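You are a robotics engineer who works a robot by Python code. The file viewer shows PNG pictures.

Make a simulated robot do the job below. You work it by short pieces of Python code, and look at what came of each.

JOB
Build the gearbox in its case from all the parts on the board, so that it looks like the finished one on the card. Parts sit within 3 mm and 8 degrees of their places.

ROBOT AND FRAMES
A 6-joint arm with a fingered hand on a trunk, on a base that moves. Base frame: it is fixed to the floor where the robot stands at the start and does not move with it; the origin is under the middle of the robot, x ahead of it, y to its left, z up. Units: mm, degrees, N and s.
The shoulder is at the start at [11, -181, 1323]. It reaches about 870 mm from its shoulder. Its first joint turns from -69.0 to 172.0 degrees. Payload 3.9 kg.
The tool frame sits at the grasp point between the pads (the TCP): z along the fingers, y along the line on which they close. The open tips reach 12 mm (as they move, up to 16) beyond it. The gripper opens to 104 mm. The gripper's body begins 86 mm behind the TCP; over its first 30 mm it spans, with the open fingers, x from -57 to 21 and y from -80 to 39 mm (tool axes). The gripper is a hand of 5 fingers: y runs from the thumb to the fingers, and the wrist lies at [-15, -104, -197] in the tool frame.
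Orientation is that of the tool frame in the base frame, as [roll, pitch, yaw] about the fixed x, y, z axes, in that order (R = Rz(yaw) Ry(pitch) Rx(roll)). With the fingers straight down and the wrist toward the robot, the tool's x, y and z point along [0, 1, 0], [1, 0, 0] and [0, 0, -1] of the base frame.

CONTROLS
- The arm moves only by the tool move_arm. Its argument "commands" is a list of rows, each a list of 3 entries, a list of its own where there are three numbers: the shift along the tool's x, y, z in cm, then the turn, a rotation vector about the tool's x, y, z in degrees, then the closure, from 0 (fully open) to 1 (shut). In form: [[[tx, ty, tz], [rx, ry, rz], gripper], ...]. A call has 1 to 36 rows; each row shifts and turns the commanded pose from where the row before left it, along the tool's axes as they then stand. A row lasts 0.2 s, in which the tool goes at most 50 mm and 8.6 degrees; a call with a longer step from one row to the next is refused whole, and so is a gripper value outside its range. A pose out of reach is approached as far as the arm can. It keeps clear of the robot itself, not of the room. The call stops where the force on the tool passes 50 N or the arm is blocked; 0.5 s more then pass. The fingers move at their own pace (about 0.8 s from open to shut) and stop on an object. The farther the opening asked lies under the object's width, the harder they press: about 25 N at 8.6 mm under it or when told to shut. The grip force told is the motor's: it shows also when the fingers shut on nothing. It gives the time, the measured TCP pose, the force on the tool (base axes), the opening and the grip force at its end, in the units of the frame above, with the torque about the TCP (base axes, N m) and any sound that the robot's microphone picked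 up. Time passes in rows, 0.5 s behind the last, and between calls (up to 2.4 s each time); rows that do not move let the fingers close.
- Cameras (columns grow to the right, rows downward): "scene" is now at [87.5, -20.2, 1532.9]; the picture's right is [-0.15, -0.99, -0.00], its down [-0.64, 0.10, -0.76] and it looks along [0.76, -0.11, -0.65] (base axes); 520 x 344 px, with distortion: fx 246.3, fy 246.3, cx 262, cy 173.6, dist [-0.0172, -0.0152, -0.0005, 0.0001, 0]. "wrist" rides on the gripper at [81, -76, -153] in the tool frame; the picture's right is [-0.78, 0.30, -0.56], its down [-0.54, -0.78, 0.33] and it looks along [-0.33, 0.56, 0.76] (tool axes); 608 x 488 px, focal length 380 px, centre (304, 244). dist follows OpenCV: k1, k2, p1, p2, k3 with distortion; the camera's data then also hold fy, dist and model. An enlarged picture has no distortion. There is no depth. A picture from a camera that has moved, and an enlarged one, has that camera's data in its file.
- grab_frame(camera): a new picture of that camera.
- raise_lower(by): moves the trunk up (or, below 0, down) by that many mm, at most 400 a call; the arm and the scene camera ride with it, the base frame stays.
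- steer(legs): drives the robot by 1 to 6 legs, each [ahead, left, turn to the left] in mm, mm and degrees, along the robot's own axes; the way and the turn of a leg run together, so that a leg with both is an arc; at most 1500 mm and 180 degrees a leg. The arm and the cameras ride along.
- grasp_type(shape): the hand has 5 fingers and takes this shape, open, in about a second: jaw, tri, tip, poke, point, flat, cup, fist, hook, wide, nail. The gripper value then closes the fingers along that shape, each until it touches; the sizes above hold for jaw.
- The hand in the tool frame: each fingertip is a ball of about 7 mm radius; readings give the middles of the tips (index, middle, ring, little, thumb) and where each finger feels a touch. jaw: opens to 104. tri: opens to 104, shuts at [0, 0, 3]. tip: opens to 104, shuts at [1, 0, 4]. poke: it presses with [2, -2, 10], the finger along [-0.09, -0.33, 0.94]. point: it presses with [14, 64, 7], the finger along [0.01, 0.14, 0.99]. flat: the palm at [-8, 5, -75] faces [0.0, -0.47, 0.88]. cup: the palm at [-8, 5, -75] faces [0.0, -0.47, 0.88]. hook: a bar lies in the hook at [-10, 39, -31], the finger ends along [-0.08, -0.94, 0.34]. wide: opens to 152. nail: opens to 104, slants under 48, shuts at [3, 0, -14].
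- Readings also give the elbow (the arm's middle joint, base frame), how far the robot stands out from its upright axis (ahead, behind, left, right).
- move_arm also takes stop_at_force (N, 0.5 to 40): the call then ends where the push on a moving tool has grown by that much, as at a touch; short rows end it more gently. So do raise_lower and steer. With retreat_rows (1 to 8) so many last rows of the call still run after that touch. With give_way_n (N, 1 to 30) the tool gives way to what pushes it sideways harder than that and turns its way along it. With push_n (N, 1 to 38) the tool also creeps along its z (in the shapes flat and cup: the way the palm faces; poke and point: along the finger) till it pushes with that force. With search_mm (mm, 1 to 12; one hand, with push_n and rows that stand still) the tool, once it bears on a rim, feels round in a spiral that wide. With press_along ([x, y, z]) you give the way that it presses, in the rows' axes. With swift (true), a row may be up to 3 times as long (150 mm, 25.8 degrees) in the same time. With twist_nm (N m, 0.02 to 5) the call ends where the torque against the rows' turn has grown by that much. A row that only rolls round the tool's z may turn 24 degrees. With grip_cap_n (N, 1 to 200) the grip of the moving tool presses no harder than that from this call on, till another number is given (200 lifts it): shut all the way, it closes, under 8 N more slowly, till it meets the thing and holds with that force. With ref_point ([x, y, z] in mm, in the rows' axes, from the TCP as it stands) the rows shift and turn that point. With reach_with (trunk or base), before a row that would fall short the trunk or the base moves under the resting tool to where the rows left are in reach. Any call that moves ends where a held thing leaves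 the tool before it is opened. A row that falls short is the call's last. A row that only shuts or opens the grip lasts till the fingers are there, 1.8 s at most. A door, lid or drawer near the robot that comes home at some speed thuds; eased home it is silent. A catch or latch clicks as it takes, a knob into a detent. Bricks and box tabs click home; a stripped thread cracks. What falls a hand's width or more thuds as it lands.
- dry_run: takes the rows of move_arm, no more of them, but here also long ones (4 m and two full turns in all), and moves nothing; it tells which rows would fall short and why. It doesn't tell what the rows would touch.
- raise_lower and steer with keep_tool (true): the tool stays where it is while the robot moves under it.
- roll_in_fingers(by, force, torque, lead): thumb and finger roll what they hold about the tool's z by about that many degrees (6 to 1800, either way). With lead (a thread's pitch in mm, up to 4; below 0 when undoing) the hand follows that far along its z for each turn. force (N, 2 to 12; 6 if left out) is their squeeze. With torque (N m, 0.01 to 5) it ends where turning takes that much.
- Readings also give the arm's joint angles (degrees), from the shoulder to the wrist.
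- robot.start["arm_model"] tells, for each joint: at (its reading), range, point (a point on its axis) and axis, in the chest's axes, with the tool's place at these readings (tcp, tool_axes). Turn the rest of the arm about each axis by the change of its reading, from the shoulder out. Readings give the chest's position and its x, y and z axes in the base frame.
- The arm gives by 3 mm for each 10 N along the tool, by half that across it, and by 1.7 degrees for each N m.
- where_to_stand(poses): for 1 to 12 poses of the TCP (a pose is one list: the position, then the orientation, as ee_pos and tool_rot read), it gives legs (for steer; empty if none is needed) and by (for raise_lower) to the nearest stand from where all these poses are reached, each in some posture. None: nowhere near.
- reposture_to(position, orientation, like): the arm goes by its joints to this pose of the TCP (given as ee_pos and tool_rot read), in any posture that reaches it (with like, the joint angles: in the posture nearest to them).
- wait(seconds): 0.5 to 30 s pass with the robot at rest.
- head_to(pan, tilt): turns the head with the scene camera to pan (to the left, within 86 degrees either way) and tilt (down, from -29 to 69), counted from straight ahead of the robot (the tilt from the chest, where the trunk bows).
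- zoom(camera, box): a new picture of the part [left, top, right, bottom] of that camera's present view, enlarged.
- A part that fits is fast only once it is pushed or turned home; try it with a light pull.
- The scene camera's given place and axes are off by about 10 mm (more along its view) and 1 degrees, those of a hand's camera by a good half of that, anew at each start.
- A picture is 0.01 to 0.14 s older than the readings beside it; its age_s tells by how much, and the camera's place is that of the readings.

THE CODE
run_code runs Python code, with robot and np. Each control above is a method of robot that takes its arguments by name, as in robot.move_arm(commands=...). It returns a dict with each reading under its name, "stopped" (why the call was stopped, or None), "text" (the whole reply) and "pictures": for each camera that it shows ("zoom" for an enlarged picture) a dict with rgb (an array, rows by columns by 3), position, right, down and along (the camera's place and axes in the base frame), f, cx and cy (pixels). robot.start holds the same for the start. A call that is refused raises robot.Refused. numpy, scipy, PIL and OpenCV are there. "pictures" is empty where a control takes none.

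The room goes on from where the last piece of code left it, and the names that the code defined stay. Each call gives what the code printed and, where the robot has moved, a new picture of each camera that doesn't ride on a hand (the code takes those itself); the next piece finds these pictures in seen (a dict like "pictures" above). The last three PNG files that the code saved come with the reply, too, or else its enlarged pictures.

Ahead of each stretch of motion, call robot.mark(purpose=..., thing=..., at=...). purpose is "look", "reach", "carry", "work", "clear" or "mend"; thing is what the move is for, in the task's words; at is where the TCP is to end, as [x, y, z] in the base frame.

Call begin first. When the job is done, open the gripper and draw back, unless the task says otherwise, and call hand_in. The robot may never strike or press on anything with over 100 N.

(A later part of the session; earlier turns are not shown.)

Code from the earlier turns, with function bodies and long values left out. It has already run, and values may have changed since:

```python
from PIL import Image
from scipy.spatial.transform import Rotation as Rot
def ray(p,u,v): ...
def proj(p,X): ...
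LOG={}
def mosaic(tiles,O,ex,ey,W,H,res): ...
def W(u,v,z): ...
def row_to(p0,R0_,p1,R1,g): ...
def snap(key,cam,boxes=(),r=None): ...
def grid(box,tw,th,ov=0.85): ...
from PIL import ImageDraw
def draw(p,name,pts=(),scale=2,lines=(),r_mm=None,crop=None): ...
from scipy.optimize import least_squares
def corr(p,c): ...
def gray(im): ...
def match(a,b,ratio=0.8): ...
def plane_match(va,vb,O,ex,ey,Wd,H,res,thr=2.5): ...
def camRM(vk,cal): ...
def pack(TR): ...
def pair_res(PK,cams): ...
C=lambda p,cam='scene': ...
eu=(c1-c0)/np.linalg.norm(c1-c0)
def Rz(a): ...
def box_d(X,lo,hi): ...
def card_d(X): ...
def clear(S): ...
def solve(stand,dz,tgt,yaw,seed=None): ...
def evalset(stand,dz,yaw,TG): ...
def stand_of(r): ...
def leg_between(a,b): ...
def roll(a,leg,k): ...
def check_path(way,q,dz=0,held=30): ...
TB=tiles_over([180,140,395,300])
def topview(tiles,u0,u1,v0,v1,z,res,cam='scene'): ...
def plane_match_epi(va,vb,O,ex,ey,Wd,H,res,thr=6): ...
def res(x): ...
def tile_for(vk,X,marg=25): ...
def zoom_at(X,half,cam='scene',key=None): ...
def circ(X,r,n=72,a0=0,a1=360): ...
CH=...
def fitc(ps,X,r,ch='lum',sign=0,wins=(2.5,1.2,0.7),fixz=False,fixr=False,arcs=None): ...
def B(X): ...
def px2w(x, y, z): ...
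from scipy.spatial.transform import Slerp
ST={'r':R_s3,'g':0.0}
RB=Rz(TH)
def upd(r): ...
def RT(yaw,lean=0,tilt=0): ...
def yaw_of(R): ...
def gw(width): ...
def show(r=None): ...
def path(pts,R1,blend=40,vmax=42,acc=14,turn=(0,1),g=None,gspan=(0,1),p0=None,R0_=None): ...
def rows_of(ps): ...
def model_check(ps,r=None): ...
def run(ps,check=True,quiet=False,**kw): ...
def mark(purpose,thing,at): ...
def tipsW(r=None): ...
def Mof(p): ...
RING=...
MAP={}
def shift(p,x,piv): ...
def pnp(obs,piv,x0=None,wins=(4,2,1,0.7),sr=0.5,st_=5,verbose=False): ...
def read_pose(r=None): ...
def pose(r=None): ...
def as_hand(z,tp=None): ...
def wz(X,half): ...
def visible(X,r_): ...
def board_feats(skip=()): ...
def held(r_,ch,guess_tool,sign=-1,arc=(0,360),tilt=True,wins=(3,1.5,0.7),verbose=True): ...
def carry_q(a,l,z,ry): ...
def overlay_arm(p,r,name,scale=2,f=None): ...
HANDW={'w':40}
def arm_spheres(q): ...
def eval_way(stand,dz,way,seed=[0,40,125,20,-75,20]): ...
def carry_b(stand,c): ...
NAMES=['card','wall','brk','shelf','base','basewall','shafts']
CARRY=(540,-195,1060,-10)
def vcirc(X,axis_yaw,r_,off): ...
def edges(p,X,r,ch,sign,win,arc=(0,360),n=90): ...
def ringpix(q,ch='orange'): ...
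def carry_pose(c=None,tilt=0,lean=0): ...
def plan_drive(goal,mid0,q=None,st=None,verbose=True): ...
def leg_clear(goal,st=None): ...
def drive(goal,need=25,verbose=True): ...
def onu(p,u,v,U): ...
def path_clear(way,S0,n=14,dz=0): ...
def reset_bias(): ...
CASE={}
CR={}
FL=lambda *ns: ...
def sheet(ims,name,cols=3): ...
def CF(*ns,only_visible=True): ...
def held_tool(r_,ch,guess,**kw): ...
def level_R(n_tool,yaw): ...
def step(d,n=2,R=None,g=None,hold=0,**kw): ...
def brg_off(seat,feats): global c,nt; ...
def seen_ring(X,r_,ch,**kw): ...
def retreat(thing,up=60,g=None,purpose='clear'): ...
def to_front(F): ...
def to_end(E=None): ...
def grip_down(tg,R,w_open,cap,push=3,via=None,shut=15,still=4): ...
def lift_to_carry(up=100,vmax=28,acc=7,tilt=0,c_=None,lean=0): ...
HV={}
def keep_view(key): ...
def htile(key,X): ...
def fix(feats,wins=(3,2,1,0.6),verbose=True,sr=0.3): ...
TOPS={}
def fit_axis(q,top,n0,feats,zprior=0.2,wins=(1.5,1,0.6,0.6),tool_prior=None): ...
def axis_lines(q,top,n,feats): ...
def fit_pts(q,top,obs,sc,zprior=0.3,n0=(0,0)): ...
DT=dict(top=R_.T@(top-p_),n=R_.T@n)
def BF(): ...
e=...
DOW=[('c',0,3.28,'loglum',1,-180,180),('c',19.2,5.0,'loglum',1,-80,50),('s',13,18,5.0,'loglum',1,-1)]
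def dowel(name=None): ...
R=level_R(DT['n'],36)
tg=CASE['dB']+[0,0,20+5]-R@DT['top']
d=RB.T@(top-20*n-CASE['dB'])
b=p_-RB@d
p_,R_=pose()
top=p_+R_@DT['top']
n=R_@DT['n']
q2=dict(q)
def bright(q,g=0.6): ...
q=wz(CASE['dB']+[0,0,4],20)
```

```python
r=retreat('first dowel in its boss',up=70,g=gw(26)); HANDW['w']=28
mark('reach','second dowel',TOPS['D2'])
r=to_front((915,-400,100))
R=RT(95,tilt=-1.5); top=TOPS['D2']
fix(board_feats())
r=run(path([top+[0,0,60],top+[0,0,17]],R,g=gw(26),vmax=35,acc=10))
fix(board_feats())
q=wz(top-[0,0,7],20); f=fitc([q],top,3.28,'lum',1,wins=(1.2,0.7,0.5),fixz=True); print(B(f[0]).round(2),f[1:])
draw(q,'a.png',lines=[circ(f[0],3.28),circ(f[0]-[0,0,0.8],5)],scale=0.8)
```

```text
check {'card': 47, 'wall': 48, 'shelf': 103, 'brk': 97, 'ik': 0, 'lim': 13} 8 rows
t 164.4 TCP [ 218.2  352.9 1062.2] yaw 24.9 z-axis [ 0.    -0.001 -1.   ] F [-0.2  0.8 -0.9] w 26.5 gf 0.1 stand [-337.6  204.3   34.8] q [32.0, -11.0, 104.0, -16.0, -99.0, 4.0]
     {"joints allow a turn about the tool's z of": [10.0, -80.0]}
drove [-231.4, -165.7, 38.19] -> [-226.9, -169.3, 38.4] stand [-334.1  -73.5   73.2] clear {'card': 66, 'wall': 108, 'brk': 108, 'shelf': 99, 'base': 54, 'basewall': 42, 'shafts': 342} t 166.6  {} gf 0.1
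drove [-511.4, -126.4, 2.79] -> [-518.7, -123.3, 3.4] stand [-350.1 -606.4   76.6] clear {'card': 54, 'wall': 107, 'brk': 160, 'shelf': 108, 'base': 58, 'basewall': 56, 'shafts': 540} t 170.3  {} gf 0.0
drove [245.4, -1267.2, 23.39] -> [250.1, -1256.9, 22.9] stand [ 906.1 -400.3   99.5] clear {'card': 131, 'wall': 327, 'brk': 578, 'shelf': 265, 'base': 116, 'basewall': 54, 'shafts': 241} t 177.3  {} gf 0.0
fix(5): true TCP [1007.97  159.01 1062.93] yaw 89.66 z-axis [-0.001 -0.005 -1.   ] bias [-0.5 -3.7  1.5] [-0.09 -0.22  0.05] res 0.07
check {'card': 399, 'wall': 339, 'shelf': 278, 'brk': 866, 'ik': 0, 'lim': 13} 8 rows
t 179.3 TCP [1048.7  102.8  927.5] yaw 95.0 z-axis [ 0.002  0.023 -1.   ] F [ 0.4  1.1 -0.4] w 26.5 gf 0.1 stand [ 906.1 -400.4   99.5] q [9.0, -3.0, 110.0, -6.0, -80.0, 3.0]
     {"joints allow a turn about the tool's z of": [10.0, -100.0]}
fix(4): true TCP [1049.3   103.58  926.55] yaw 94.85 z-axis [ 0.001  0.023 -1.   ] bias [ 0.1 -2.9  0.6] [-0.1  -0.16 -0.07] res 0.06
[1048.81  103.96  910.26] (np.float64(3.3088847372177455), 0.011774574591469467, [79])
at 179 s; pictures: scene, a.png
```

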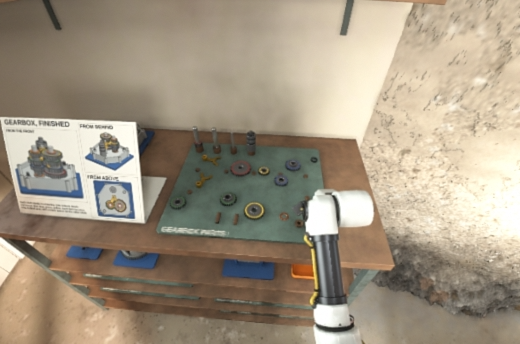

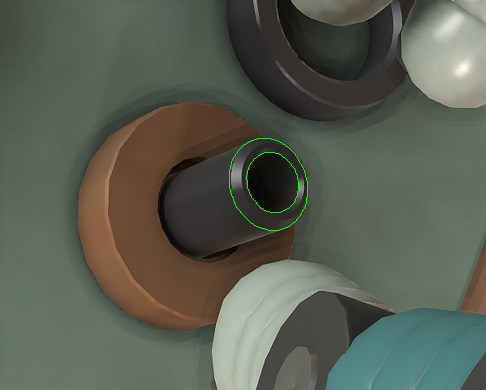

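```python
TOPS['D2']=f[0]; R=RT(135,tilt=-1.5); tg=TOPS['D2']+[0,0,0.0]-R@[0,0.0,0]
r=run(path([tg+[0,0,8],tg],R,vmax=10,acc=5,turn=(0,0.7),g=gw(20),gspan=(0,0.5)))
fix(board_feats()); p_,R_=pose(); print('dowel top in tool',(R_.T@(TOPS['D2']-p_)).round(2))
dd=TOPS['D2']-p_; t=p_+np.r_[dd[:2],0]*0.8
r=run([(t,R_,gw(16)),(t,R_,1.0)],grip_cap_n=4); print(r['fingertips'])
mark('carry','second dowel to its boss',CASE['dF']+[0,0,12])
ztool=(R_.T@(TOPS['D2']-p_))[2]
r=step([0,0,13],n=4,hold=2)
fix(board_feats()); p_,R_=pose()
DT.update(top=np.array([-0.3,1.0,ztool-0.3]),n=R_.T@[0,0,1.])
q=wz(p_+R_@[0,0,9],20); draw(bright(q,0.8),'a.png',lines=axis_lines(q,p_+R_@DT['top'],R_@DT['n'],DOW),scale=1.4)
```

```text
check {'card': 445, 'wall': 382, 'shelf': 385, 'brk': 961, 'ik': 0, 'lim': 22} 9 rows
t 181.6 TCP [1050.9  104.4  910.5] yaw 135.0 z-axis [-0.024  0.023 -0.999] F [-0.2 -0.1 -0.8] w 21.3 gf 0.0 stand [ 906.1 -400.4   99.5] q [11.0, 13.0, 106.0, 34.0, -83.0, -28.0]
     {"joints allow a turn about the tool's z of": [60.0, -60.0]}
fix(5): true TCP [1050.5   104.66  910.78] yaw 134.92 z-axis [-0.027  0.024 -0.999] bias [-0.3 -2.6  0.9] [-0.02  0.01 -0.18] res 0.09
dowel top in tool [1.69 0.68 0.54]
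check {'card': 465, 'wall': 382, 'shelf': 388, 'brk': 973, 'ik': 0, 'lim': 33} 2 rows
t 183.1 TCP [1048.9  104.4  911.3] yaw 134.9 z-axis [-0.029  0.023 -0.999] F [ 0.7 -1.7  1.1] w 1.2 gf 3.9 stand [ 906.1 -400.4   99.5] q [11.0, 12.0, 106.0, 33.0, -83.0, -28.0]
     {'touch': [[6.7, 4.7, 4.2], [-2.3, 2.8, 3.1], None, None, [1.6, -4.3, 4.2]], "joints allow a turn about the tool's z of": [60.0, -60.0]}
[[10.1, 8.9, 4.7], [-8.8, 5.5, 2.7], [-24.9, -7.8, -57.8], [-35.9, -8.7, -63.5], [0.4, -9.6, 2.2]]
check {'card': 465, 'wall': 381, 'shelf': 379, 'brk': 969, 'ik': 0, 'lim': 31} 6 rows
t 184.8 TCP [1047.1  105.4  925.1] yaw 134.9 z-axis [-0.029  0.023 -0.999] F [ 0.2 -0.1  0.4] w 2.8 gf 4.1 stand [ 906.1 -400.4   99.5] q [12.0, 13.0, 108.0, 33.0, -85.0, -27.0]
     {'mean force': [0.35, -0.19, -0.1], 'touch': [[5.6, 4.7, 4.1], [-1.8, 2.3, 2.4], None, None, [1.4, -3.7, 3.4]], "joints allow a turn about the tool's z of": [60.0, -60.0]}
fix(5): true TCP [1048.37  104.45  923.75] yaw 134.92 z-axis [-0.028  0.024 -0.999] bias [ 0.9 -3.6 -0.4] [ 0.05 -0.04 -0.18] res 0.1
at 185 s; pictures: scene, a.png
```

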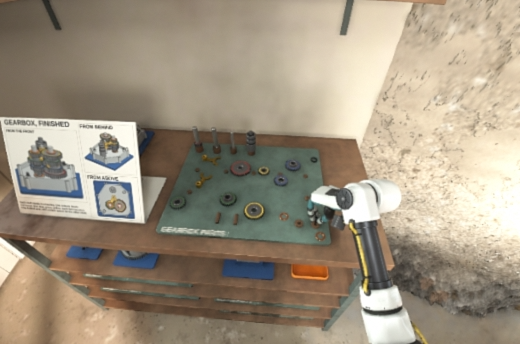

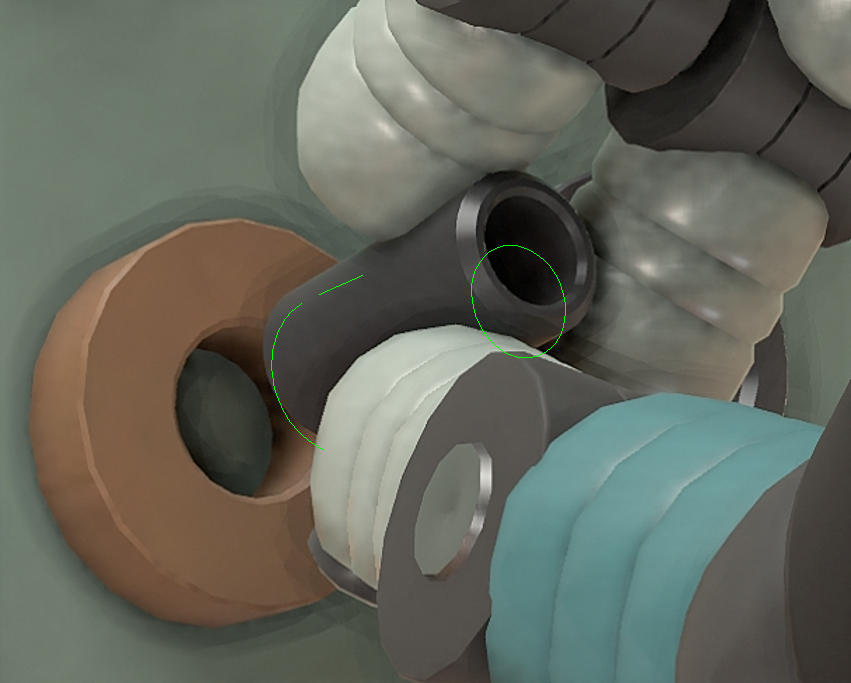

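```python
top,n,e=fit_pts(q,p_+R_@DT['top'],[('c',19.2,5.0,[(263,345),(275,305),(270,388),(300,428)]),('s',0,5.0,[(300,286),(370,245)]),('c',0,3.28,[(485,235),(520,194),(578,262),(548,303)]),('c',0.8,5.0,[(457,220),(510,171),(595,262)])],1.4)
print((R_.T@(top-p_)).round(2),np.degrees(RB.T@n)[:2].round(1),e)
DT.update(top=R_.T@(top-p_),n=R_.T@n); HANDW['w']=12
r=lift_to_carry(up=70,tilt=-1.5,vmax=35,acc=9)
r=to_end((-342,205,35))
fix(CF('rod','drum','r7','r8','r6','dF','r1')+BF())
top,n,q=dowel()
draw(bright(q),'a.png',lines=axis_lines(q,top,n,DOW+[('c',0.8,5.0,'lum',1,-180,180)]),scale=1.3)
print((RB.T@level_R(DT['n'],15)[:,2]).round(3))
```

```text
[ 0.48  3.96 -0.7 ] [-5.9  9.5] [ 0.03  0.07  0.22  0.16  0.1  -0.    0.39  0.02  0.17  0.14  0.05  0.14
  0.67  0.35]
check {'card': 395, 'wall': 331, 'shelf': 271, 'brk': 861, 'ik': 0, 'lim': 13} 11 rows
t 187.3 TCP [1010.4  164.4 1058.2] yaw 89.6 z-axis [ 0.003  0.022 -1.   ] F [ 0.4 -0.4 -0.4] w 2.3 gf 3.6 stand [ 906.1 -400.4   99.5] q [32.0, -11.0, 103.0, -17.0, -97.0, 4.0]
     {'touch': [[5.2, 4.5, 4.2], [-3.6, 3.4, 3.0], None, None, [1.5, -4.0, 2.0]], "joints allow a turn about the tool's z of": [10.0, -80.0]}
drove [-250.3, 1254.0, -23.51] -> [-255.3, 1281.7, -24.0] stand [-376.1 -598.3   75.5] clear {'card': 133, 'wall': 324, 'brk': 574, 'shelf': 264, 'base': 116, 'basewall': 56, 'shafts': 243} t 195.3  {} gf 4.2
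drove [513.5, 107.2, -2.51] -> [511.0, 103.0, -3.0] stand [-334.4  -78.8   72.5] clear {'card': 63, 'wall': 107, 'brk': 163, 'shelf': 113, 'base': 64, 'basewall': 28, 'shafts': 542} t 199.8  {} gf 3.7
drove [228.4, 177.0, -37.51] -> [229.7, 177.9, -37.1] stand [-342.9  206.6   35.4] clear {'card': 69, 'wall': 110, 'brk': 106, 'shelf': 102, 'base': 58, 'basewall': 42, 'shafts': 344} t 202.7  {} gf 4.0
fix(9): true TCP [ 214.04  366.06 1060.25] yaw 26.41 z-axis [ 0.022  0.006 -1.   ] bias [ 1.4 -2.4 -0.7] [-0.16 -0.03  0.29] res 0.05
dowel: tool [ 0.6   3.49 -0.76] lean [8.1 0.8] [(68, 0.05, 0.05), (25, 0.02, 0.02), (30, -0.02, 0.02)]
[ 0.164 -0.013 -0.986]
at 203 s; pictures: scene, a.png
```

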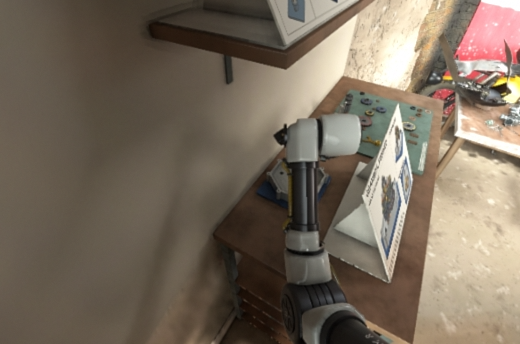

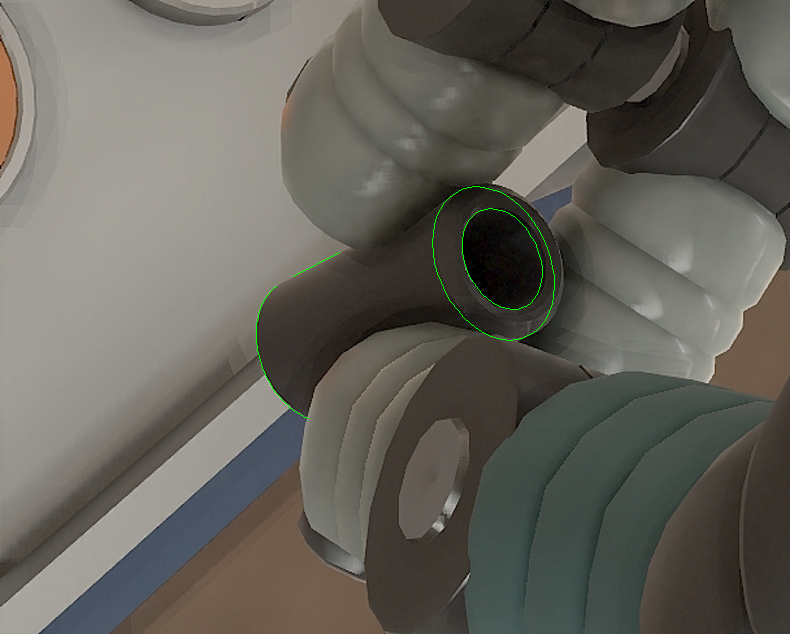

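```python
M0=(-335,-600,76)
Rl=level_R(DT['n'],8); R=Slerp([0,1],Rot.from_matrix([RT(8),Rl]))(0.8).as_matrix()
bot=DT['top']-20*DT['n']; tg=CASE['dF']+[0,0,4]-R@bot
r=run(path([tg+[0,0,50],tg],R,vmax=30,acc=8))
fix(CF('rod','drum','r7','r6','r8','r1')+BF())
top,n,q=dowel(); d=RB.T@(top-20*n-CASE['dF']); print('bottom minus boss',d.round(2))
draw(bright(q,0.8),'a.png',lines=axis_lines(q,top,n,DOW)+[(circ(CASE['dF'],r_),(255,0,0)) for r_ in (CR['dF'],5.2)],scale=1.3)
```

```text
check {'card': 61, 'wall': 92, 'shelf': 112, 'brk': 106, 'ik': 0, 'lim': 10} 7 rows
Traceback (most recent call last):
  File "code80", line 5, in <module>
    r=run(path([tg+[0,0,50],tg],R,vmax=30,acc=8))
  File "code26", line 54, in run
    assert d.startswith('every row'),d
           ~~~~~~~~~~~~^^^^^^^^^^^^^
AssertionError: would fall short: row 4, 5, 6, 7 (row 4: the arm would meet the robot's body; short by 19.0 mm and 3.0 degrees; another posture of the arm reaches the last pose; with reach_with the robot looks for a place from which the rows are in reach)
at 203 s; pictures: scene
```

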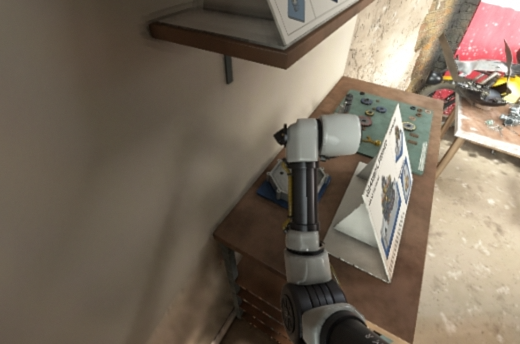

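```python
def reach_ok(ps): return robot.dry_run(commands=rows_of(ps))['text'].startswith('every row')
for yaw in (14,18,22,26,30):
    R=Slerp([0,1],Rot.from_matrix([RT(yaw),level_R(DT['n'],yaw)]))(0.8).as_matrix(); tg=CASE['dF']+[0,0,4]-R@bot
    ps=path([tg+[0,0,50],tg-[0,0,12]],R,vmax=30,acc=8); ok=reach_ok(ps); print(yaw,ok,model_check(ps))
    if ok: break
yaw+=3; R=Slerp([0,1],Rot.from_matrix([RT(yaw),level_R(DT['n'],yaw)]))(0.8).as_matrix(); tg=CASE['dF']+[0,0,4]-R@bot
r=run(path([tg+[0,0,50],tg],R,vmax=30,acc=8))
fix(CF('rod','drum','r7','r6','r8','r1')+BF())
top,n,q=dowel(); d=RB.T@(top-20*n-CASE['dF']); print('bottom minus boss',d.round(2))
draw(bright(q,0.8),'a.png',lines=axis_lines(q,top,n,DOW)+[(circ(CASE['dF'],r_),(255,0,0)) for r_ in (CR['dF'],5.2)],scale=1.3)
```

```text
14 False {'card': 51, 'wall': 105, 'shelf': 113, 'brk': 107, 'ik': 0, 'lim': 12}
18 False {'card': 45, 'wall': 114, 'shelf': 113, 'brk': 108, 'ik': 0, 'lim': 13}
22 False {'card': 38, 'wall': 123, 'shelf': 113, 'brk': 108, 'ik': 0, 'lim': 14}
26 True {'card': 32, 'wall': 126, 'shelf': 113, 'brk': 109, 'ik': 0, 'lim': 14}
check {'card': 26, 'wall': 126, 'shelf': 112, 'brk': 109, 'ik': 0, 'lim': 14} 7 rows
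t 204.4 TCP [228.1 360.  952.4] yaw 29.2 z-axis [ 0.124  0.022 -0.992] F [ 0.4 -0.2  0.6] w 0.7 gf 4.0 stand [-343.   206.5   35.4] q [19.0, -8.0, 98.0, -15.0, -73.0, 4.0]
     {'touch': [[5.9, 5.5, 4.0], None, None, None, [1.5, -3.7, 2.9]], "joints allow a turn about the tool's z of": [0.0, -120.0]}
fix(7): true TCP [228.19 359.93 953.13] yaw 29.06 z-axis [ 0.125  0.023 -0.992] bias [ 1.5 -2.4  0. ] [-0.11 -0.08  0.17] res 0.05
dowel: tool [ 0.55  3.56 -0.77] lean [2.2 0.4] [(52, 0.02, 0.09), (25, 0.01, 0.03), (30, -0.01, 0.01)]
bottom minus boss [-1.09  0.37  4.31]
at 204 s; pictures: scene, a.png
```

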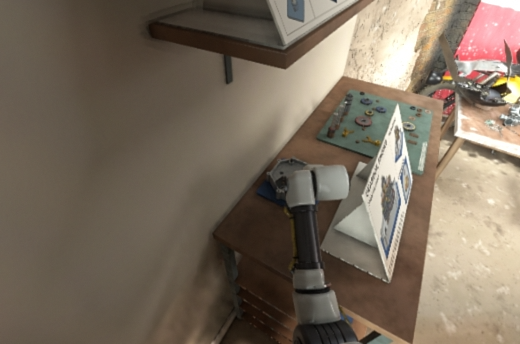

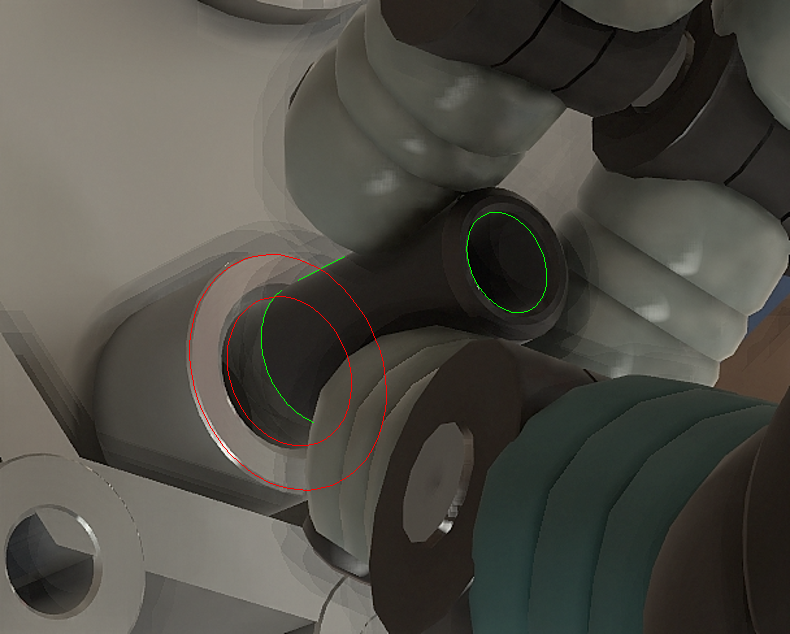

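```python
p_,R_=pose(); b=p_-RB@d+RB@[0.1,0.2,0]
r=run([(b+[0,0,z],R_,ST['g']) for z in (2,0.5,-1.5,-3.5,-5,-6.5)],stop_at_force=4)
fix(CF('rod','drum','r7','r6','r8','r1')+BF())
p_,R_=pose(); top=p_+R_@DT['top']; n=R_@DT['n']; dz=RB.T@(top-20*n-CASE['dF']); print('bottom minus boss',dz.round(2))
q=wz(CASE['dF']+[0,0,4],20)
draw(bright(q),'a.png',lines=[circ(top,3.28)]+[(circ(CASE['dF'],r_),(255,0,0)) for r_ in (CR['dF'],)],scale=1.1)
```

```text
check {'card': 28, 'wall': 139, 'shelf': 227, 'brk': 185, 'ik': 0, 'lim': 16} 6 rows
t 206.0 TCP [229.2 359.1 943.5] yaw 29.1 z-axis [ 0.126  0.023 -0.992] F [-0.3 -0.9  2. ] w 0.7 gf 4.1 stand [-343.   206.6   35.4] q [19.0, -8.0, 96.0, -14.0, -71.0, 5.0]
     {'touch': [[6.1, 4.7, 4.1], None, None, None, [1.9, -6.7, 7.4]], "joints allow a turn about the tool's z of": [0.0, -150.0]}
fix(7): true TCP [229.22 358.63 943.7 ] yaw 28.77 z-axis [ 0.127  0.023 -0.992] bias [ 1.5 -2.9  0.2] [-0.08 -0.1  -0.13] res 0.09
bottom minus boss [-0.02 -0.91 -5.11]
at 207 s; pictures: scene, a.png
```

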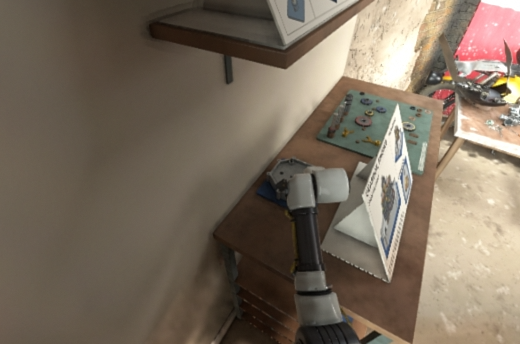

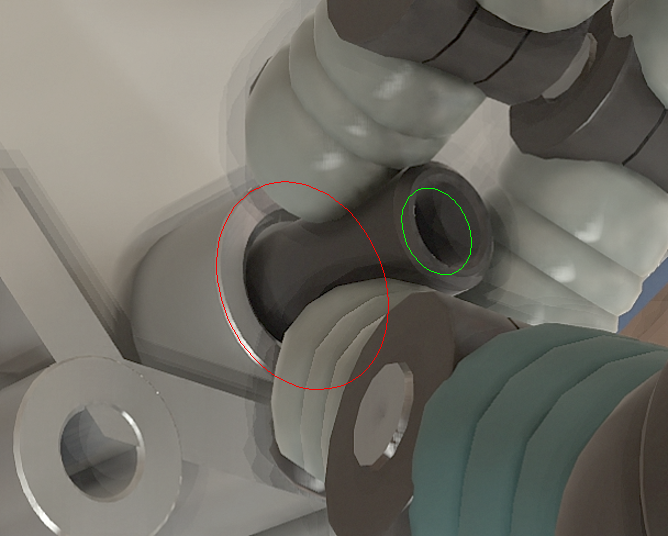

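```python
t=p_+RB@[-0.3,1.0,0.4]
mark('clear','second dowel in its boss',p_+[0,0,60])
r=run([(t,R_,ST['g']),(t,R_,ST['g']),(t,R_,gw(20))])
fix(CF('rod','drum','r7','r6','r8','r1')+BF())
q=wz(CASE['dF']+[0,0,4],20)
draw(bright(q),'a.png',lines=[circ(CASE['dF']+[0,0,10],3.28),circ(CASE['dF']+[0,0,9.2],5)]+[(circ(CASE['dF'],r_),(255,0,0)) for r_ in (CR['dF'],)],scale=1.1)
```

```text
check {'card': 30, 'wall': 139, 'shelf': 234, 'brk': 190, 'ik': 0, 'lim': 16} 3 rows
t 209.0 TCP [229.  358.6 941.7] yaw 28.8 z-axis [ 0.124  0.022 -0.992] F [-0.6  0.2  0.5] w 22.3 gf 0.1 stand [-343.   206.5   35.4] q [18.0, -8.0, 96.0, -15.0, -71.0, 5.0]
     {'mean force': [0.07, 0.04, 2.01], "joints allow a turn about the tool's z of": [0.0, -150.0]}
fix(7): true TCP [228.56 359.26 941.73] yaw 28.79 z-axis [ 0.125  0.022 -0.992] bias [ 1.1 -2.1  0.2] [-0.07 -0.15 -0.1 ] res 0.05
at 209 s; pictures: scene, a.png
```

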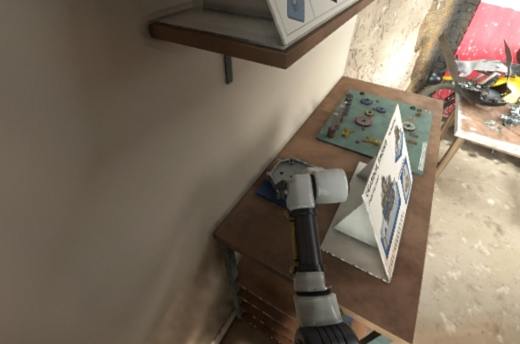

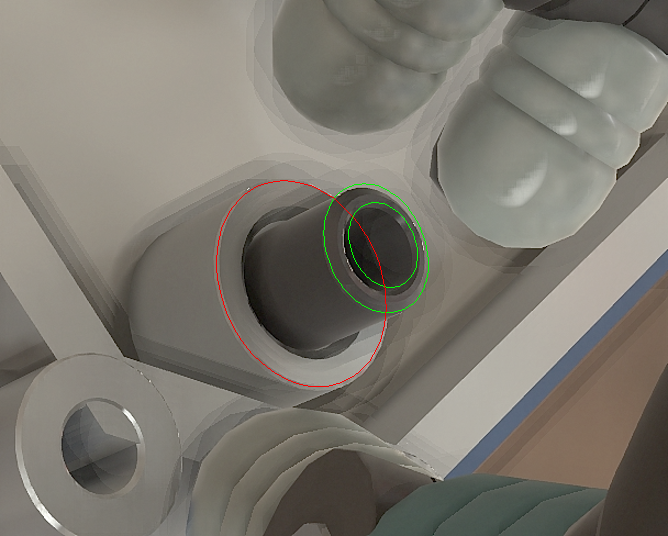

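```python
r=retreat('second dowel in its boss',up=70,g=gw(32)); HANDW['w']=33
TBc=[C(t) for t in TB]
# upright elevation of the back row, in the plane v=413
im1=mosaic(TBc,W(590,413,1030),eu,np.array([0,0,-1.]),270,160,4.5)
im2=mosaic(HV['h6'],W(590,413,1030),eu,np.array([0,0,-1.]),270,160,4.5)
def ticks(im,u0,z1,res):
    im=Image.fromarray(im); d=ImageDraw.Draw(im)
    for z in range(int(z1)//10*10,int(z1-im.height/res),-10): y=(z1-z)*res; d.line([0,y,12,y],fill=(255,0,0)); d.text((14,y-5),str(z),fill=(255,255,0))
    for u in range(int(u0)//10*10+10,int(u0+im.width/res),20): x=(u-u0)*res; d.line([x,im.height-12,x,im.height],fill=(255,0,0)); d.text((x-8,im.height-24),str(u),fill=(255,255,0))
    return im
ticks(im1,590,1030,4.5).save('a.png'); ticks(im2,590,1030,4.5).save('b.png')
```

```text
check {'card': 27, 'wall': 128, 'shelf': 103, 'brk': 107, 'ik': 0, 'lim': 14} 5 rows
t 210.6 TCP [ 211.8  361.  1060.9] yaw 25.6 z-axis [ 0.002  0.004 -1.   ] F [-0.6  0.2  0.1] w 32.4 gf 0.1 stand [-343.   206.5   35.4] q [32.0, -10.0, 104.0, -16.0, -98.0, 5.0]
     {"joints allow a turn about the tool's z of": [10.0, -80.0]}
at 211 s; pictures: scene, a.png, b.png
```

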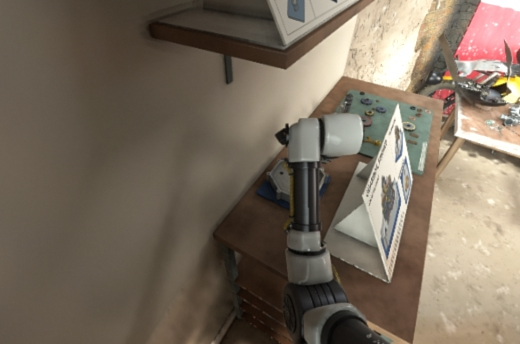

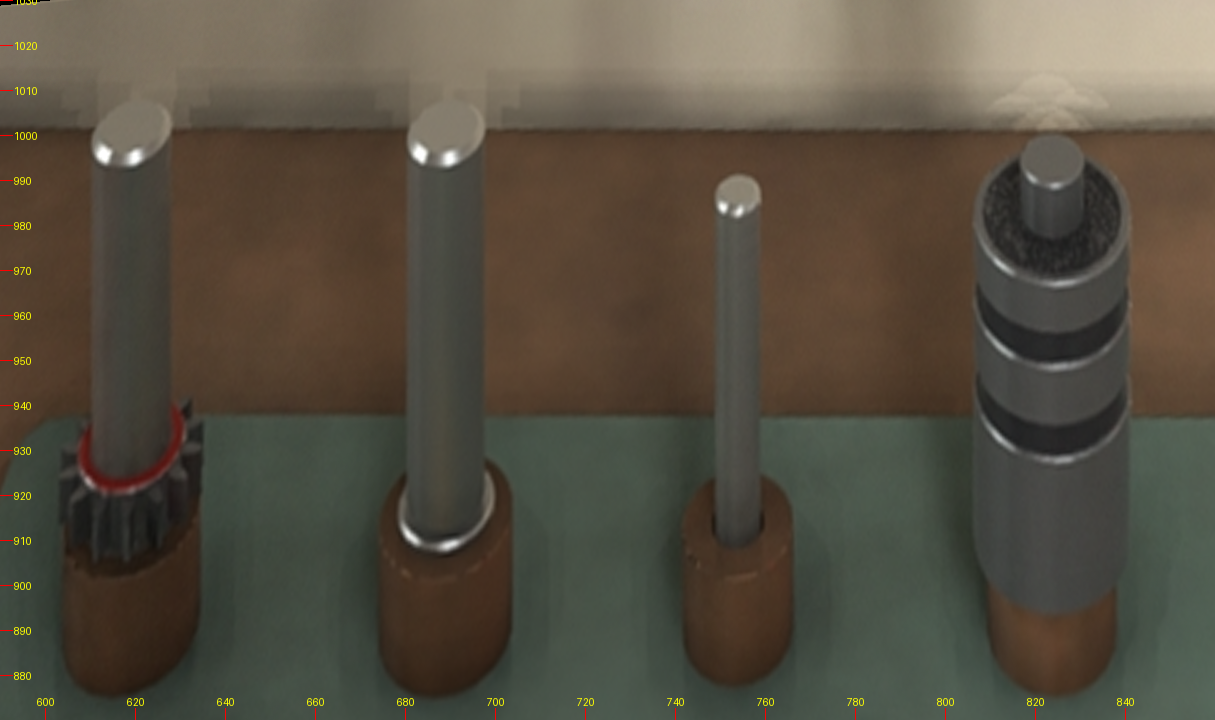

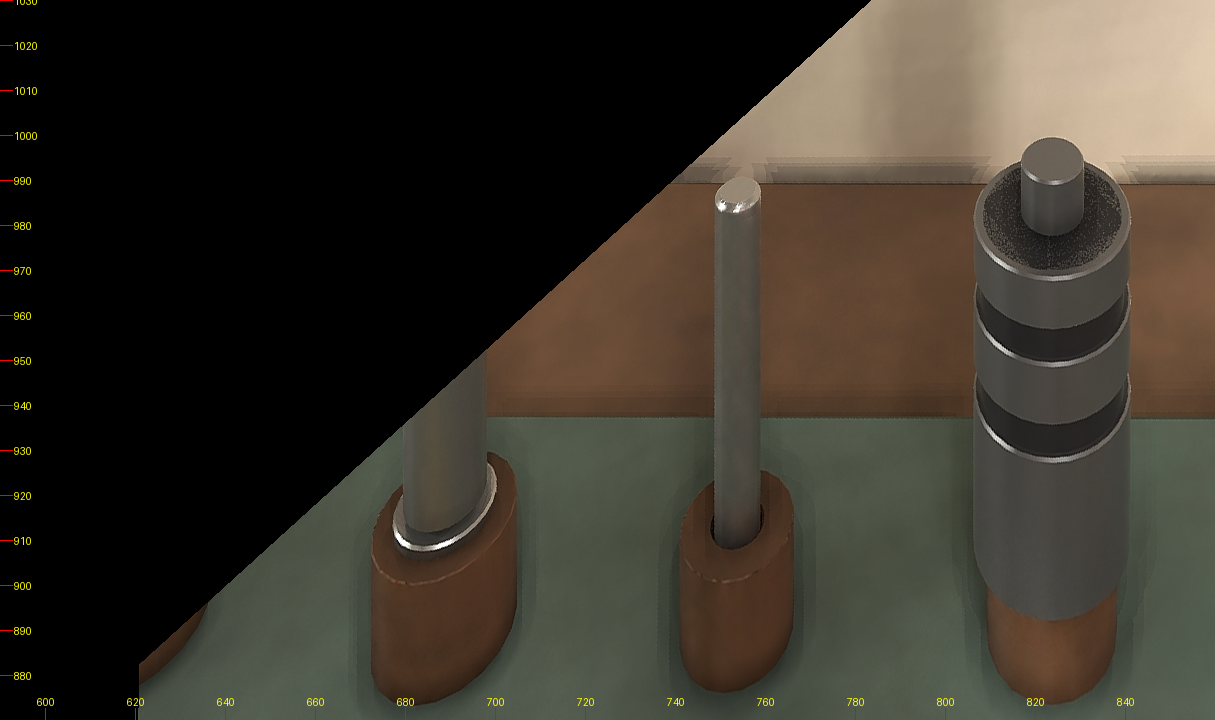

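```python
def front_search(targets,yaws,us,hs,v=-345,top=4):
    out=[]; qc=carry_q(*CARRY)[0]; S0=arm_spheres(qc)
    for u in us:
      for h in hs:
        st=(u,v,h); pc_=path_clear([M0,st],S0,n=24)[0][0].min(0)
        for yaw in yaws:
            o=evalset(st,0,yaw,targets)
            if o and o[3][1]>-9 and o[3][2]>30: out.append((min(o[0],pc_[0]),st,yaw,o[2],o[3],'drive card',round(pc_[0])))
    out.sort(key=lambda x:-x[0])
    for o in out[:top]: print(o)
front_search([(619,413,992),(619,413,1060)],(95,105,115,125),(620,660,700,740,780),(100,105,110,115,120),top=8)
```

```text
(np.float64(5.137403030442034), (740, -345, 120), 95, {'card': 39, 'wall': 80, 'shelf': 105, 'brk': 410}, [60.0, 0.0, 34.0, -16.0, -60.0, 29.0], 'drive card', 5)
(np.float64(5.137403030442034), (740, -345, 120), 105, {'card': 56, 'wall': 78, 'shelf': 104, 'brk': 430}, [59.0, 2.0, 37.0, -8.0, -60.0, 16.0], 'drive card', 5)
(np.float64(5.137403030442034), (740, -345, 120), 115, {'card': 65, 'wall': 77, 'shelf': 102, 'brk': 451}, [59.0, 4.0, 38.0, 1.0, -60.0, 2.0], 'drive card', 5)
(np.float64(5.137403030442034), (740, -345, 120), 125, {'card': 71, 'wall': 73, 'shelf': 100, 'brk': 448}, [61.0, 5.0, 36.0, 9.0, -60.0, -11.0], 'drive card', 5)
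(np.float64(-0.015352299986425066), (660, -345, 110), 95, {'card': 39, 'wall': 80, 'shelf': 105, 'brk': 410}, [61.0, -3.0, 32.0, -14.0, -58.0, 21.0], 'drive card', 0)
(np.float64(-0.015352299986425066), (660, -345, 110), 105, {'card': 57, 'wall': 78, 'shelf': 104, 'brk': 430}, [61.0, -2.0, 34.0, -5.0, -58.0, 7.0], 'drive card', 0)
(np.float64(-0.015352299986425066), (660, -345, 110), 115, {'card': 65, 'wall': 77, 'shelf': 102, 'brk': 451}, [62.0, 0.0, 33.0, 4.0, -58.0, -6.0], 'drive card', 0)
(np.float64(-1.7358610877466294), (700, -345, 115), 95, {'card': 40, 'wall': 80, 'shelf': 105, 'brk': 410}, [60.0, -1.0, 34.0, -15.0, -60.0, 25.0], 'drive card', -2)
at 211 s; pictures: none, as the robot has not moved
```

```python
S0=arm_spheres(carry_q(*CARRY)[0])
for A_,F_ in [((620,-480,98),(690,-335,113)),((680,-470,100),(700,-335,114)),((720,-450,102),(720,-335,116))]:
    print(A_,F_,[dict(zip(NAMES,o.min(0).round().astype(int).tolist())) for o in path_clear([M0,A_,F_],S0,n=24)[0]],evalset(F_,0,108,[(619,413,992),(619,413,1060)]))
SH={'in':W(619,413,1001.5),'out':W(689,413,1001.5),'rod':W(754,413,987.5),'drum':W(824,413,994.5)}
mark('reach','input shaft',SH['in']-[0,0,8])
A_=(680,-470,100); F_=(705,-335,115)
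r=to_front(A_); r=drive(F_,need=28); reset_bias()
fix(board_feats())
g=as_hand(robot.grab_frame(camera='wrist')['pictures']['wrist']); draw(g,'a.png',lines=[circ(SH[n],r_) for n,r_ in (('in',7.3),('out',7.3),('rod',4),('drum',6.5))]+[circ(SH['in']-[0,0,72],11)],scale=1.3)
```

```text
(620, -480, 98) (690, -335, 113) [{'card': 110, 'wall': 412, 'brk': 576, 'shelf': 323, 'base': 196, 'basewall': 69, 'shafts': 270}, {'card': 96, 'wall': 253, 'brk': 547, 'shelf': 211, 'base': 51, 'basewall': 603, 'shafts': 125}] (63, 22, {'card': 63, 'wall': 77, 'shelf': 103, 'brk': 437}, [57.0, -1.0, 41.0, -4.0, -62.0, 7.0])
(680, -470, 100) (700, -335, 114) [{'card': 115, 'wall': 398, 'brk': 580, 'shelf': 313, 'base': 186, 'basewall': 69, 'shafts': 257}, {'card': 96, 'wall': 253, 'brk': 547, 'shelf': 211, 'base': 51, 'basewall': 603, 'shafts': 125}] (63, 22, {'card': 63, 'wall': 77, 'shelf': 103, 'brk': 437}, [57.0, -1.0, 41.0, -5.0, -62.0, 8.0])
(720, -450, 102) (720, -335, 116) [{'card': 110, 'wall': 375, 'brk': 578, 'shelf': 297, 'base': 166, 'basewall': 69, 'shafts': 234}, {'card': 95, 'wall': 255, 'brk': 547, 'shelf': 211, 'base': 51, 'basewall': 603, 'shafts': 127}] (62, 22, {'card': 62, 'wall': 77, 'shelf': 103, 'brk': 437}, [58.0, -1.0, 40.0, -6.0, -61.0, 10.0])
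drove [-230.7, -170.1, 37.59] -> [-235.5, -170.1, 37.7] stand [-342.5  -78.8   73.1] clear {'card': 71, 'wall': 107, 'brk': 104, 'shelf': 100, 'base': 59, 'basewall': 39, 'shafts': 346} t 213.5  {} gf 0.1
drove [-500.4, -146.0, 2.89] -> [-496.9, -147.3, 2.6] stand [-334.1 -597.    75.7] clear {'card': 49, 'wall': 115, 'brk': 168, 'shelf': 114, 'base': 67, 'basewall': 61, 'shafts': 543} t 217.3  {} gf 0.0
drove [166.1, -1016.2, 24.29] -> [166.0, -990.7, 23.6] stand [ 655.9 -475.1   99.3] clear {'card': 114, 'wall': 397, 'brk': 577, 'shelf': 310, 'base': 186, 'basewall': 70, 'shafts': 256} t 222.8  {} gf 0.0
drove [119.7, -88.5, 15.69] -> [119.7, -86.1, 16.0] stand [ 702.3 -335.7  115.3] clear {'card': 87, 'wall': 254, 'brk': 539, 'shelf': 211, 'base': 51, 'basewall': 603, 'shafts': 128} t 225.0  {} gf 0.1
fix(1): true TCP [ 650.5   233.64 1061.6 ] yaw 105.41 z-axis [-0.003  0.003 -1.   ] bias [ 1.3 -3.1  1.1] [ 0.01  0.   -0.  ] res 0.02
at 225 s; pictures: scene, a.png
```

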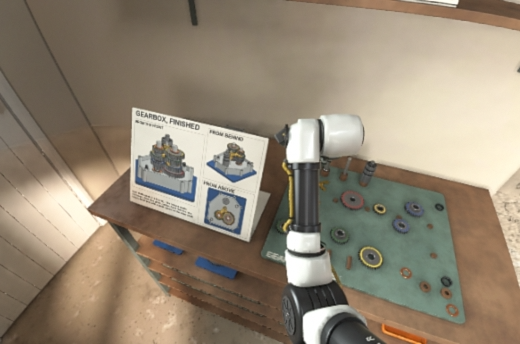

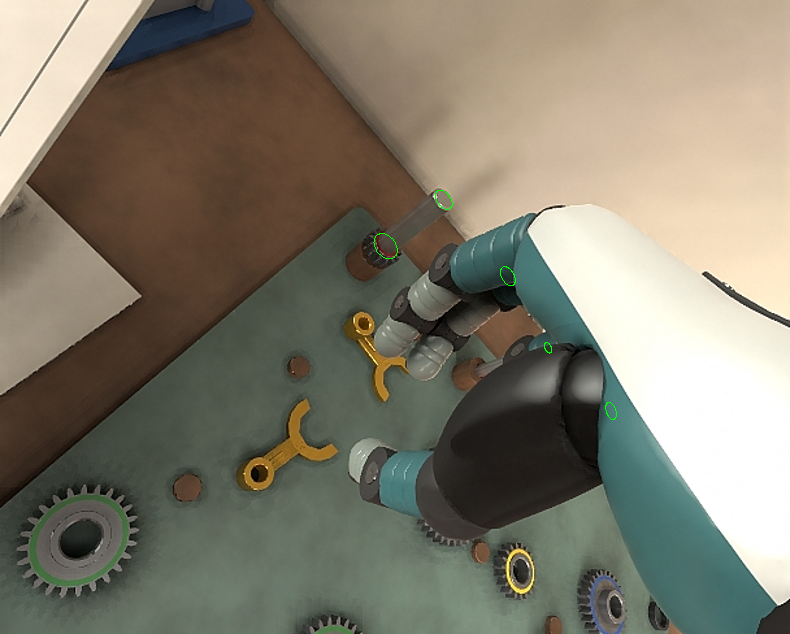

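```python
fix([(MAP[n],*RING[n],-1,(0,360)) for n in ('grnS','yelS','bluS')]); keep_view('h7')
R=RT(107,tilt=-1.5); top=SH['in']
r=run(path([top+[0,0,55],top+[0,0,20]],R,g=gw(36),vmax=35,acc=10))
q=wz(top-[0,0,45],55); LOG['w_in']=q
draw(q,'a.png',lines=[circ(top,7.3),circ(top-[0,0,1.2],8.4),circ(top-[0,0,72],11),circ(top-[0,0,72],8.4),circ(top-[0,0,87.5],14),circ(top-[0,0,111],14)],scale=2)
```

```text
fix(3): true TCP [ 650.85  233.75 1061.25] yaw 105.33 z-axis [-0.004  0.002 -1.   ] bias [ 1.7 -3.   0.8] [-0.05  0.08 -0.08] res 0.04
check {'card': 59, 'wall': 79, 'shelf': 120, 'brk': 442, 'ik': 0, 'lim': 14} 9 rows
t 227.3 TCP [ 618.8  411.8 1020.2] yaw 106.8 z-axis [-0.009  0.026 -1.   ] F [-0.3  0.7 -0.5] w 35.5 gf 0.1 stand [ 702.4 -335.8  115.3] q [57.0, -0.0, 47.0, -6.0, -66.0, 9.0]
     {"joints allow a turn about the tool's z of": [40.0, -40.0]}
at 227 s; pictures: scene, a.png
```

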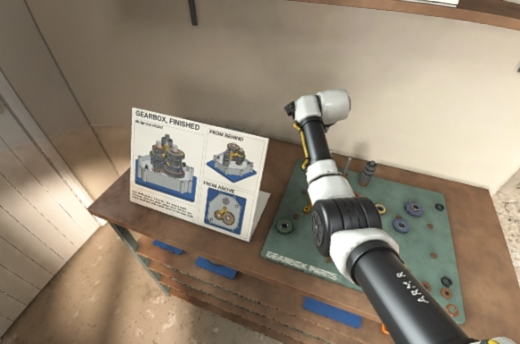

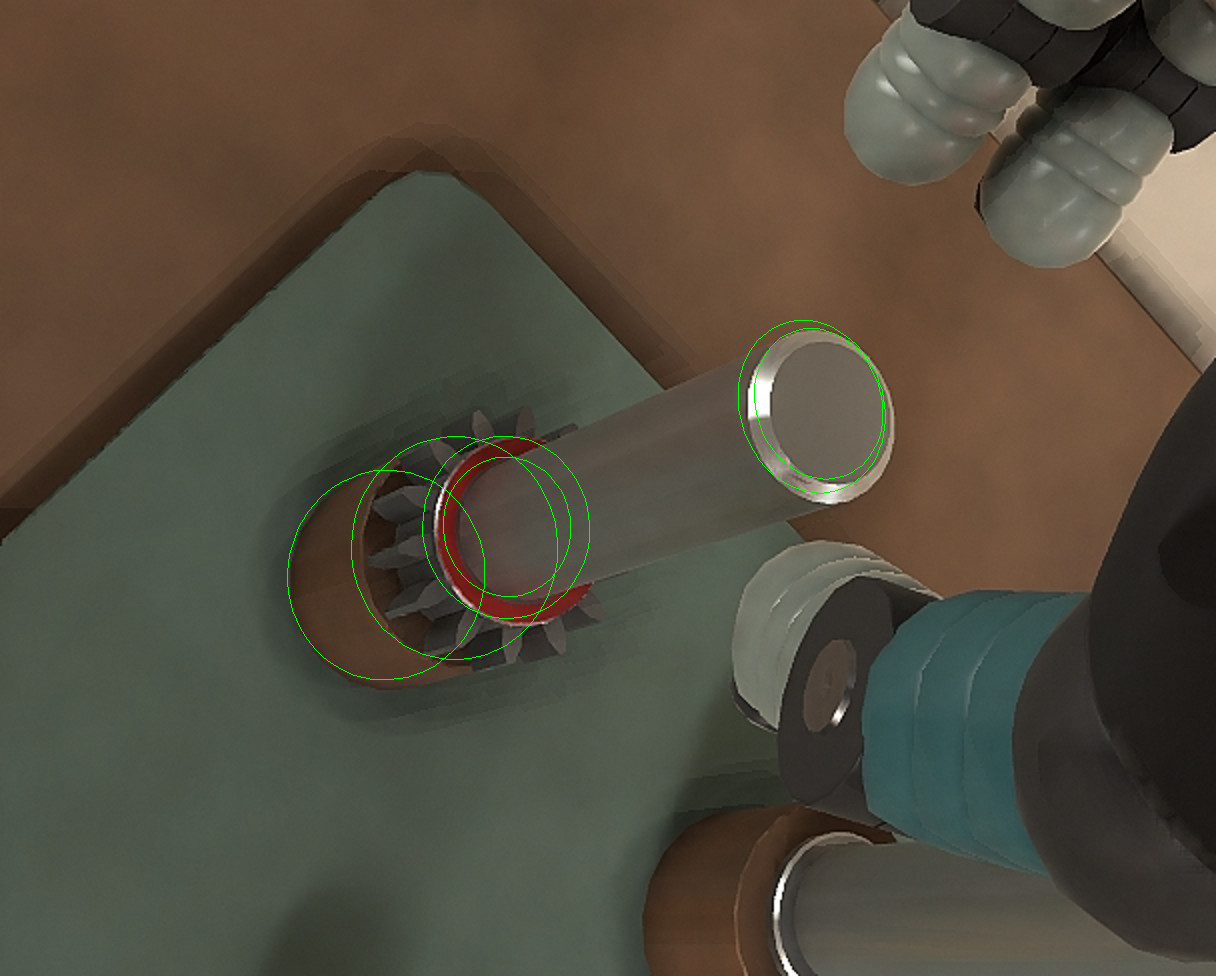

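```python
CH['sat']=lambda I:(I.max(2)-I.min(2))/(I.mean(2)+10)*100
qa=htile('h7',top); qb=tile_for('s3',top); qr=htile('h7',top-[0,0,72]); qrb=tile_for('s3',top-[0,0,72])
ims=[]
for q_,X_,hw in ((qa,top,60),(qr,top-[0,0,72],90),(qb,top,24),(qrb,top-[0,0,72],36)):
    u,v=proj(q_,X_)[0]; sc=150/hw
    ims.append(draw(q_,None,scale=sc,crop=(u-hw,v-hw,u+hw,v+hw),lines=[circ(top,6.9),circ(top-[0,0,1.5],8.4),circ(top-[0,0,70.5],10.8),circ(top-[0,0,70.5],8.4)]).resize((300,300)))
sheet(ims,'a.png',4)
pts_top=[(770,400),(815,341),(885,425),(838,479),(785,360),(862,365),(790,455),(875,460)]
pts_ch=[(748,405),(810,329),(894,425),(835,504),(770,470)]
pts_red=[(440,530),(470,455),(520,437),(470,598),(530,623),(585,592)]
pts_sil=[(560,430),(650,395),(740,357),(600,580),(700,545),(790,518)]
def fit_dims(q,sc,ztop):
    o=q['position']; D=[np.array([ray(q,u/sc,v/sc)[1] for u,v in p]) for p in (pts_top,pts_ch,pts_red,pts_sil)]
    def f(y):
        cx=np.r_[y[:2],ztop]; g=lambda D,z,r_:np.linalg.norm((o+D*((z-o[2])/D[:,2])[:,None]-cx)[:,:2],axis=1)-r_
        m=np.cross(D[3],[0,0,1.])
        return np.r_[g(D[0],ztop,y[2]),g(D[1],ztop-y[3],y[4]),g(D[2],ztop-y[5],y[6]),np.abs(m@(cx-o))/np.linalg.norm(m,axis=1)-y[4]]
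    s_=least_squares(f,np.r_[top[:2],6.9,1.5,8.4,71,10.8]); return s_.x,s_.fun
y,e=fit_dims(q,2,1001.5); print(B(np.r_[y[:2],1001.5]).round(2),y[2:].round(2),np.abs(e).max().round(2))
```

```text
[ 620.17  413.14 1001.5 ] [ 6.59  1.19  8.49 69.06 11.05] 0.56
at 227 s; pictures: a.png
```

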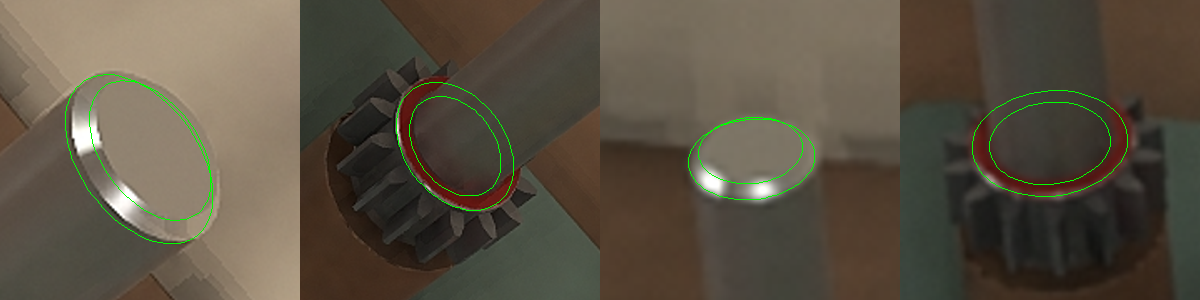

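```python
SIN=[('c',1.6,8.5,'dark',-1,100,260),('s',8,60,8.5,'dark',-1,1),('s',8,60,8.5,'dark',-1,-1),('c',70.3,11.0,'red',-1,-120,120),('c',70.3,8.5,'red',1,-70,70)]
t_,n_,e=fit_axis(q,np.r_[y[:2],1001.5],[0,0,1.],SIN,zprior=1.0,wins=(1,0.6,0.5)); print(B(t_).round(2),np.degrees(RB.T@n_)[:2].round(2),e)
p_,R_=pose(); tg=t_+[0,0,-6.5]-R@[0,0.8,0]
r=run(path([tg+[0,0,14],tg],R,vmax=12,acc=6,blend=8)+[(tg,R,gw(26)),(tg,R,1.0)],grip_cap_n=14); print(r['fingertips'])
p_,R_=pose(); ST_top=R_.T@(t_-p_); print('top in tool by the move',ST_top.round(2))
q=wz(t_-[0,0,40],55)
SINH=[('c',1.6,8.5,'lum',0,-180,180),('s',30,62,8.5,'dark',-1,1),('s',30,62,8.5,'dark',-1,-1),('c',70.3,11.0,'red',-1,-120,120),('c',70.3,8.5,'red',1,-70,70)]
t2,n2,e=fit_axis(q,t_,[0,0,1.],SINH,zprior=0.5,wins=(2.5,1.5,1,0.6)); print(B(t2).round(2),(R_.T@(t2-p_)).round(2),np.degrees(RB.T@n2)[:2].round(2),e)
draw(q,'a.png',lines=axis_lines(q,t2,n2,SINH),scale=1.7)
```

```text
[ 620.12  412.78 1001.59] [ 0.01 -0.23] [(29, -0.02, 0.15), (9, -0.09, 0.16), (14, -0.12, 0.12), (48, 0.01, 0.13), (28, 0.14, 0.14)]
check {'card': 59, 'wall': 80, 'shelf': 151, 'brk': 445, 'ik': 0, 'lim': 23} 6 rows
t 230.5 TCP [619.7 414.2 996.3] yaw 106.8 z-axis [-0.009  0.026 -1.   ] F [-0.3  0.1 -0.3] w 9.7 gf 11.2 stand [ 702.4 -335.8  115.3] q [56.0, -0.0, 44.0, -6.0, -62.0, 9.0]
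     {'mean force': [0.29, -0.19, 0.24], 'touch': [[7.3, 9.2, 4.1], [-4.3, 3.9, 2.7], None, None, [0.7, -7.3, 1.9]], "joints allow a turn about the tool's z of": [40.0, -30.0]}
[[8.5, 12.8, 3.8], [-8.7, 5.8, 2.3], [-25.1, -7.5, -60.3], [-35.4, -7.8, -66.1], [-1.2, -11.5, 1.1]]
top in tool by the move [ 0.04 -1.34 -5.38]
[ 619.24  414.21 1001.76] [ 0.47  0.28 -5.51] [ 1.15 -0.62] [(41, 0.05, 0.34), (15, -0.07, 0.27), (18, 0.16, 0.24), (48, -0.0, 0.1), (28, 0.16, 0.16)]
at 231 s; pictures: scene, a.png
```

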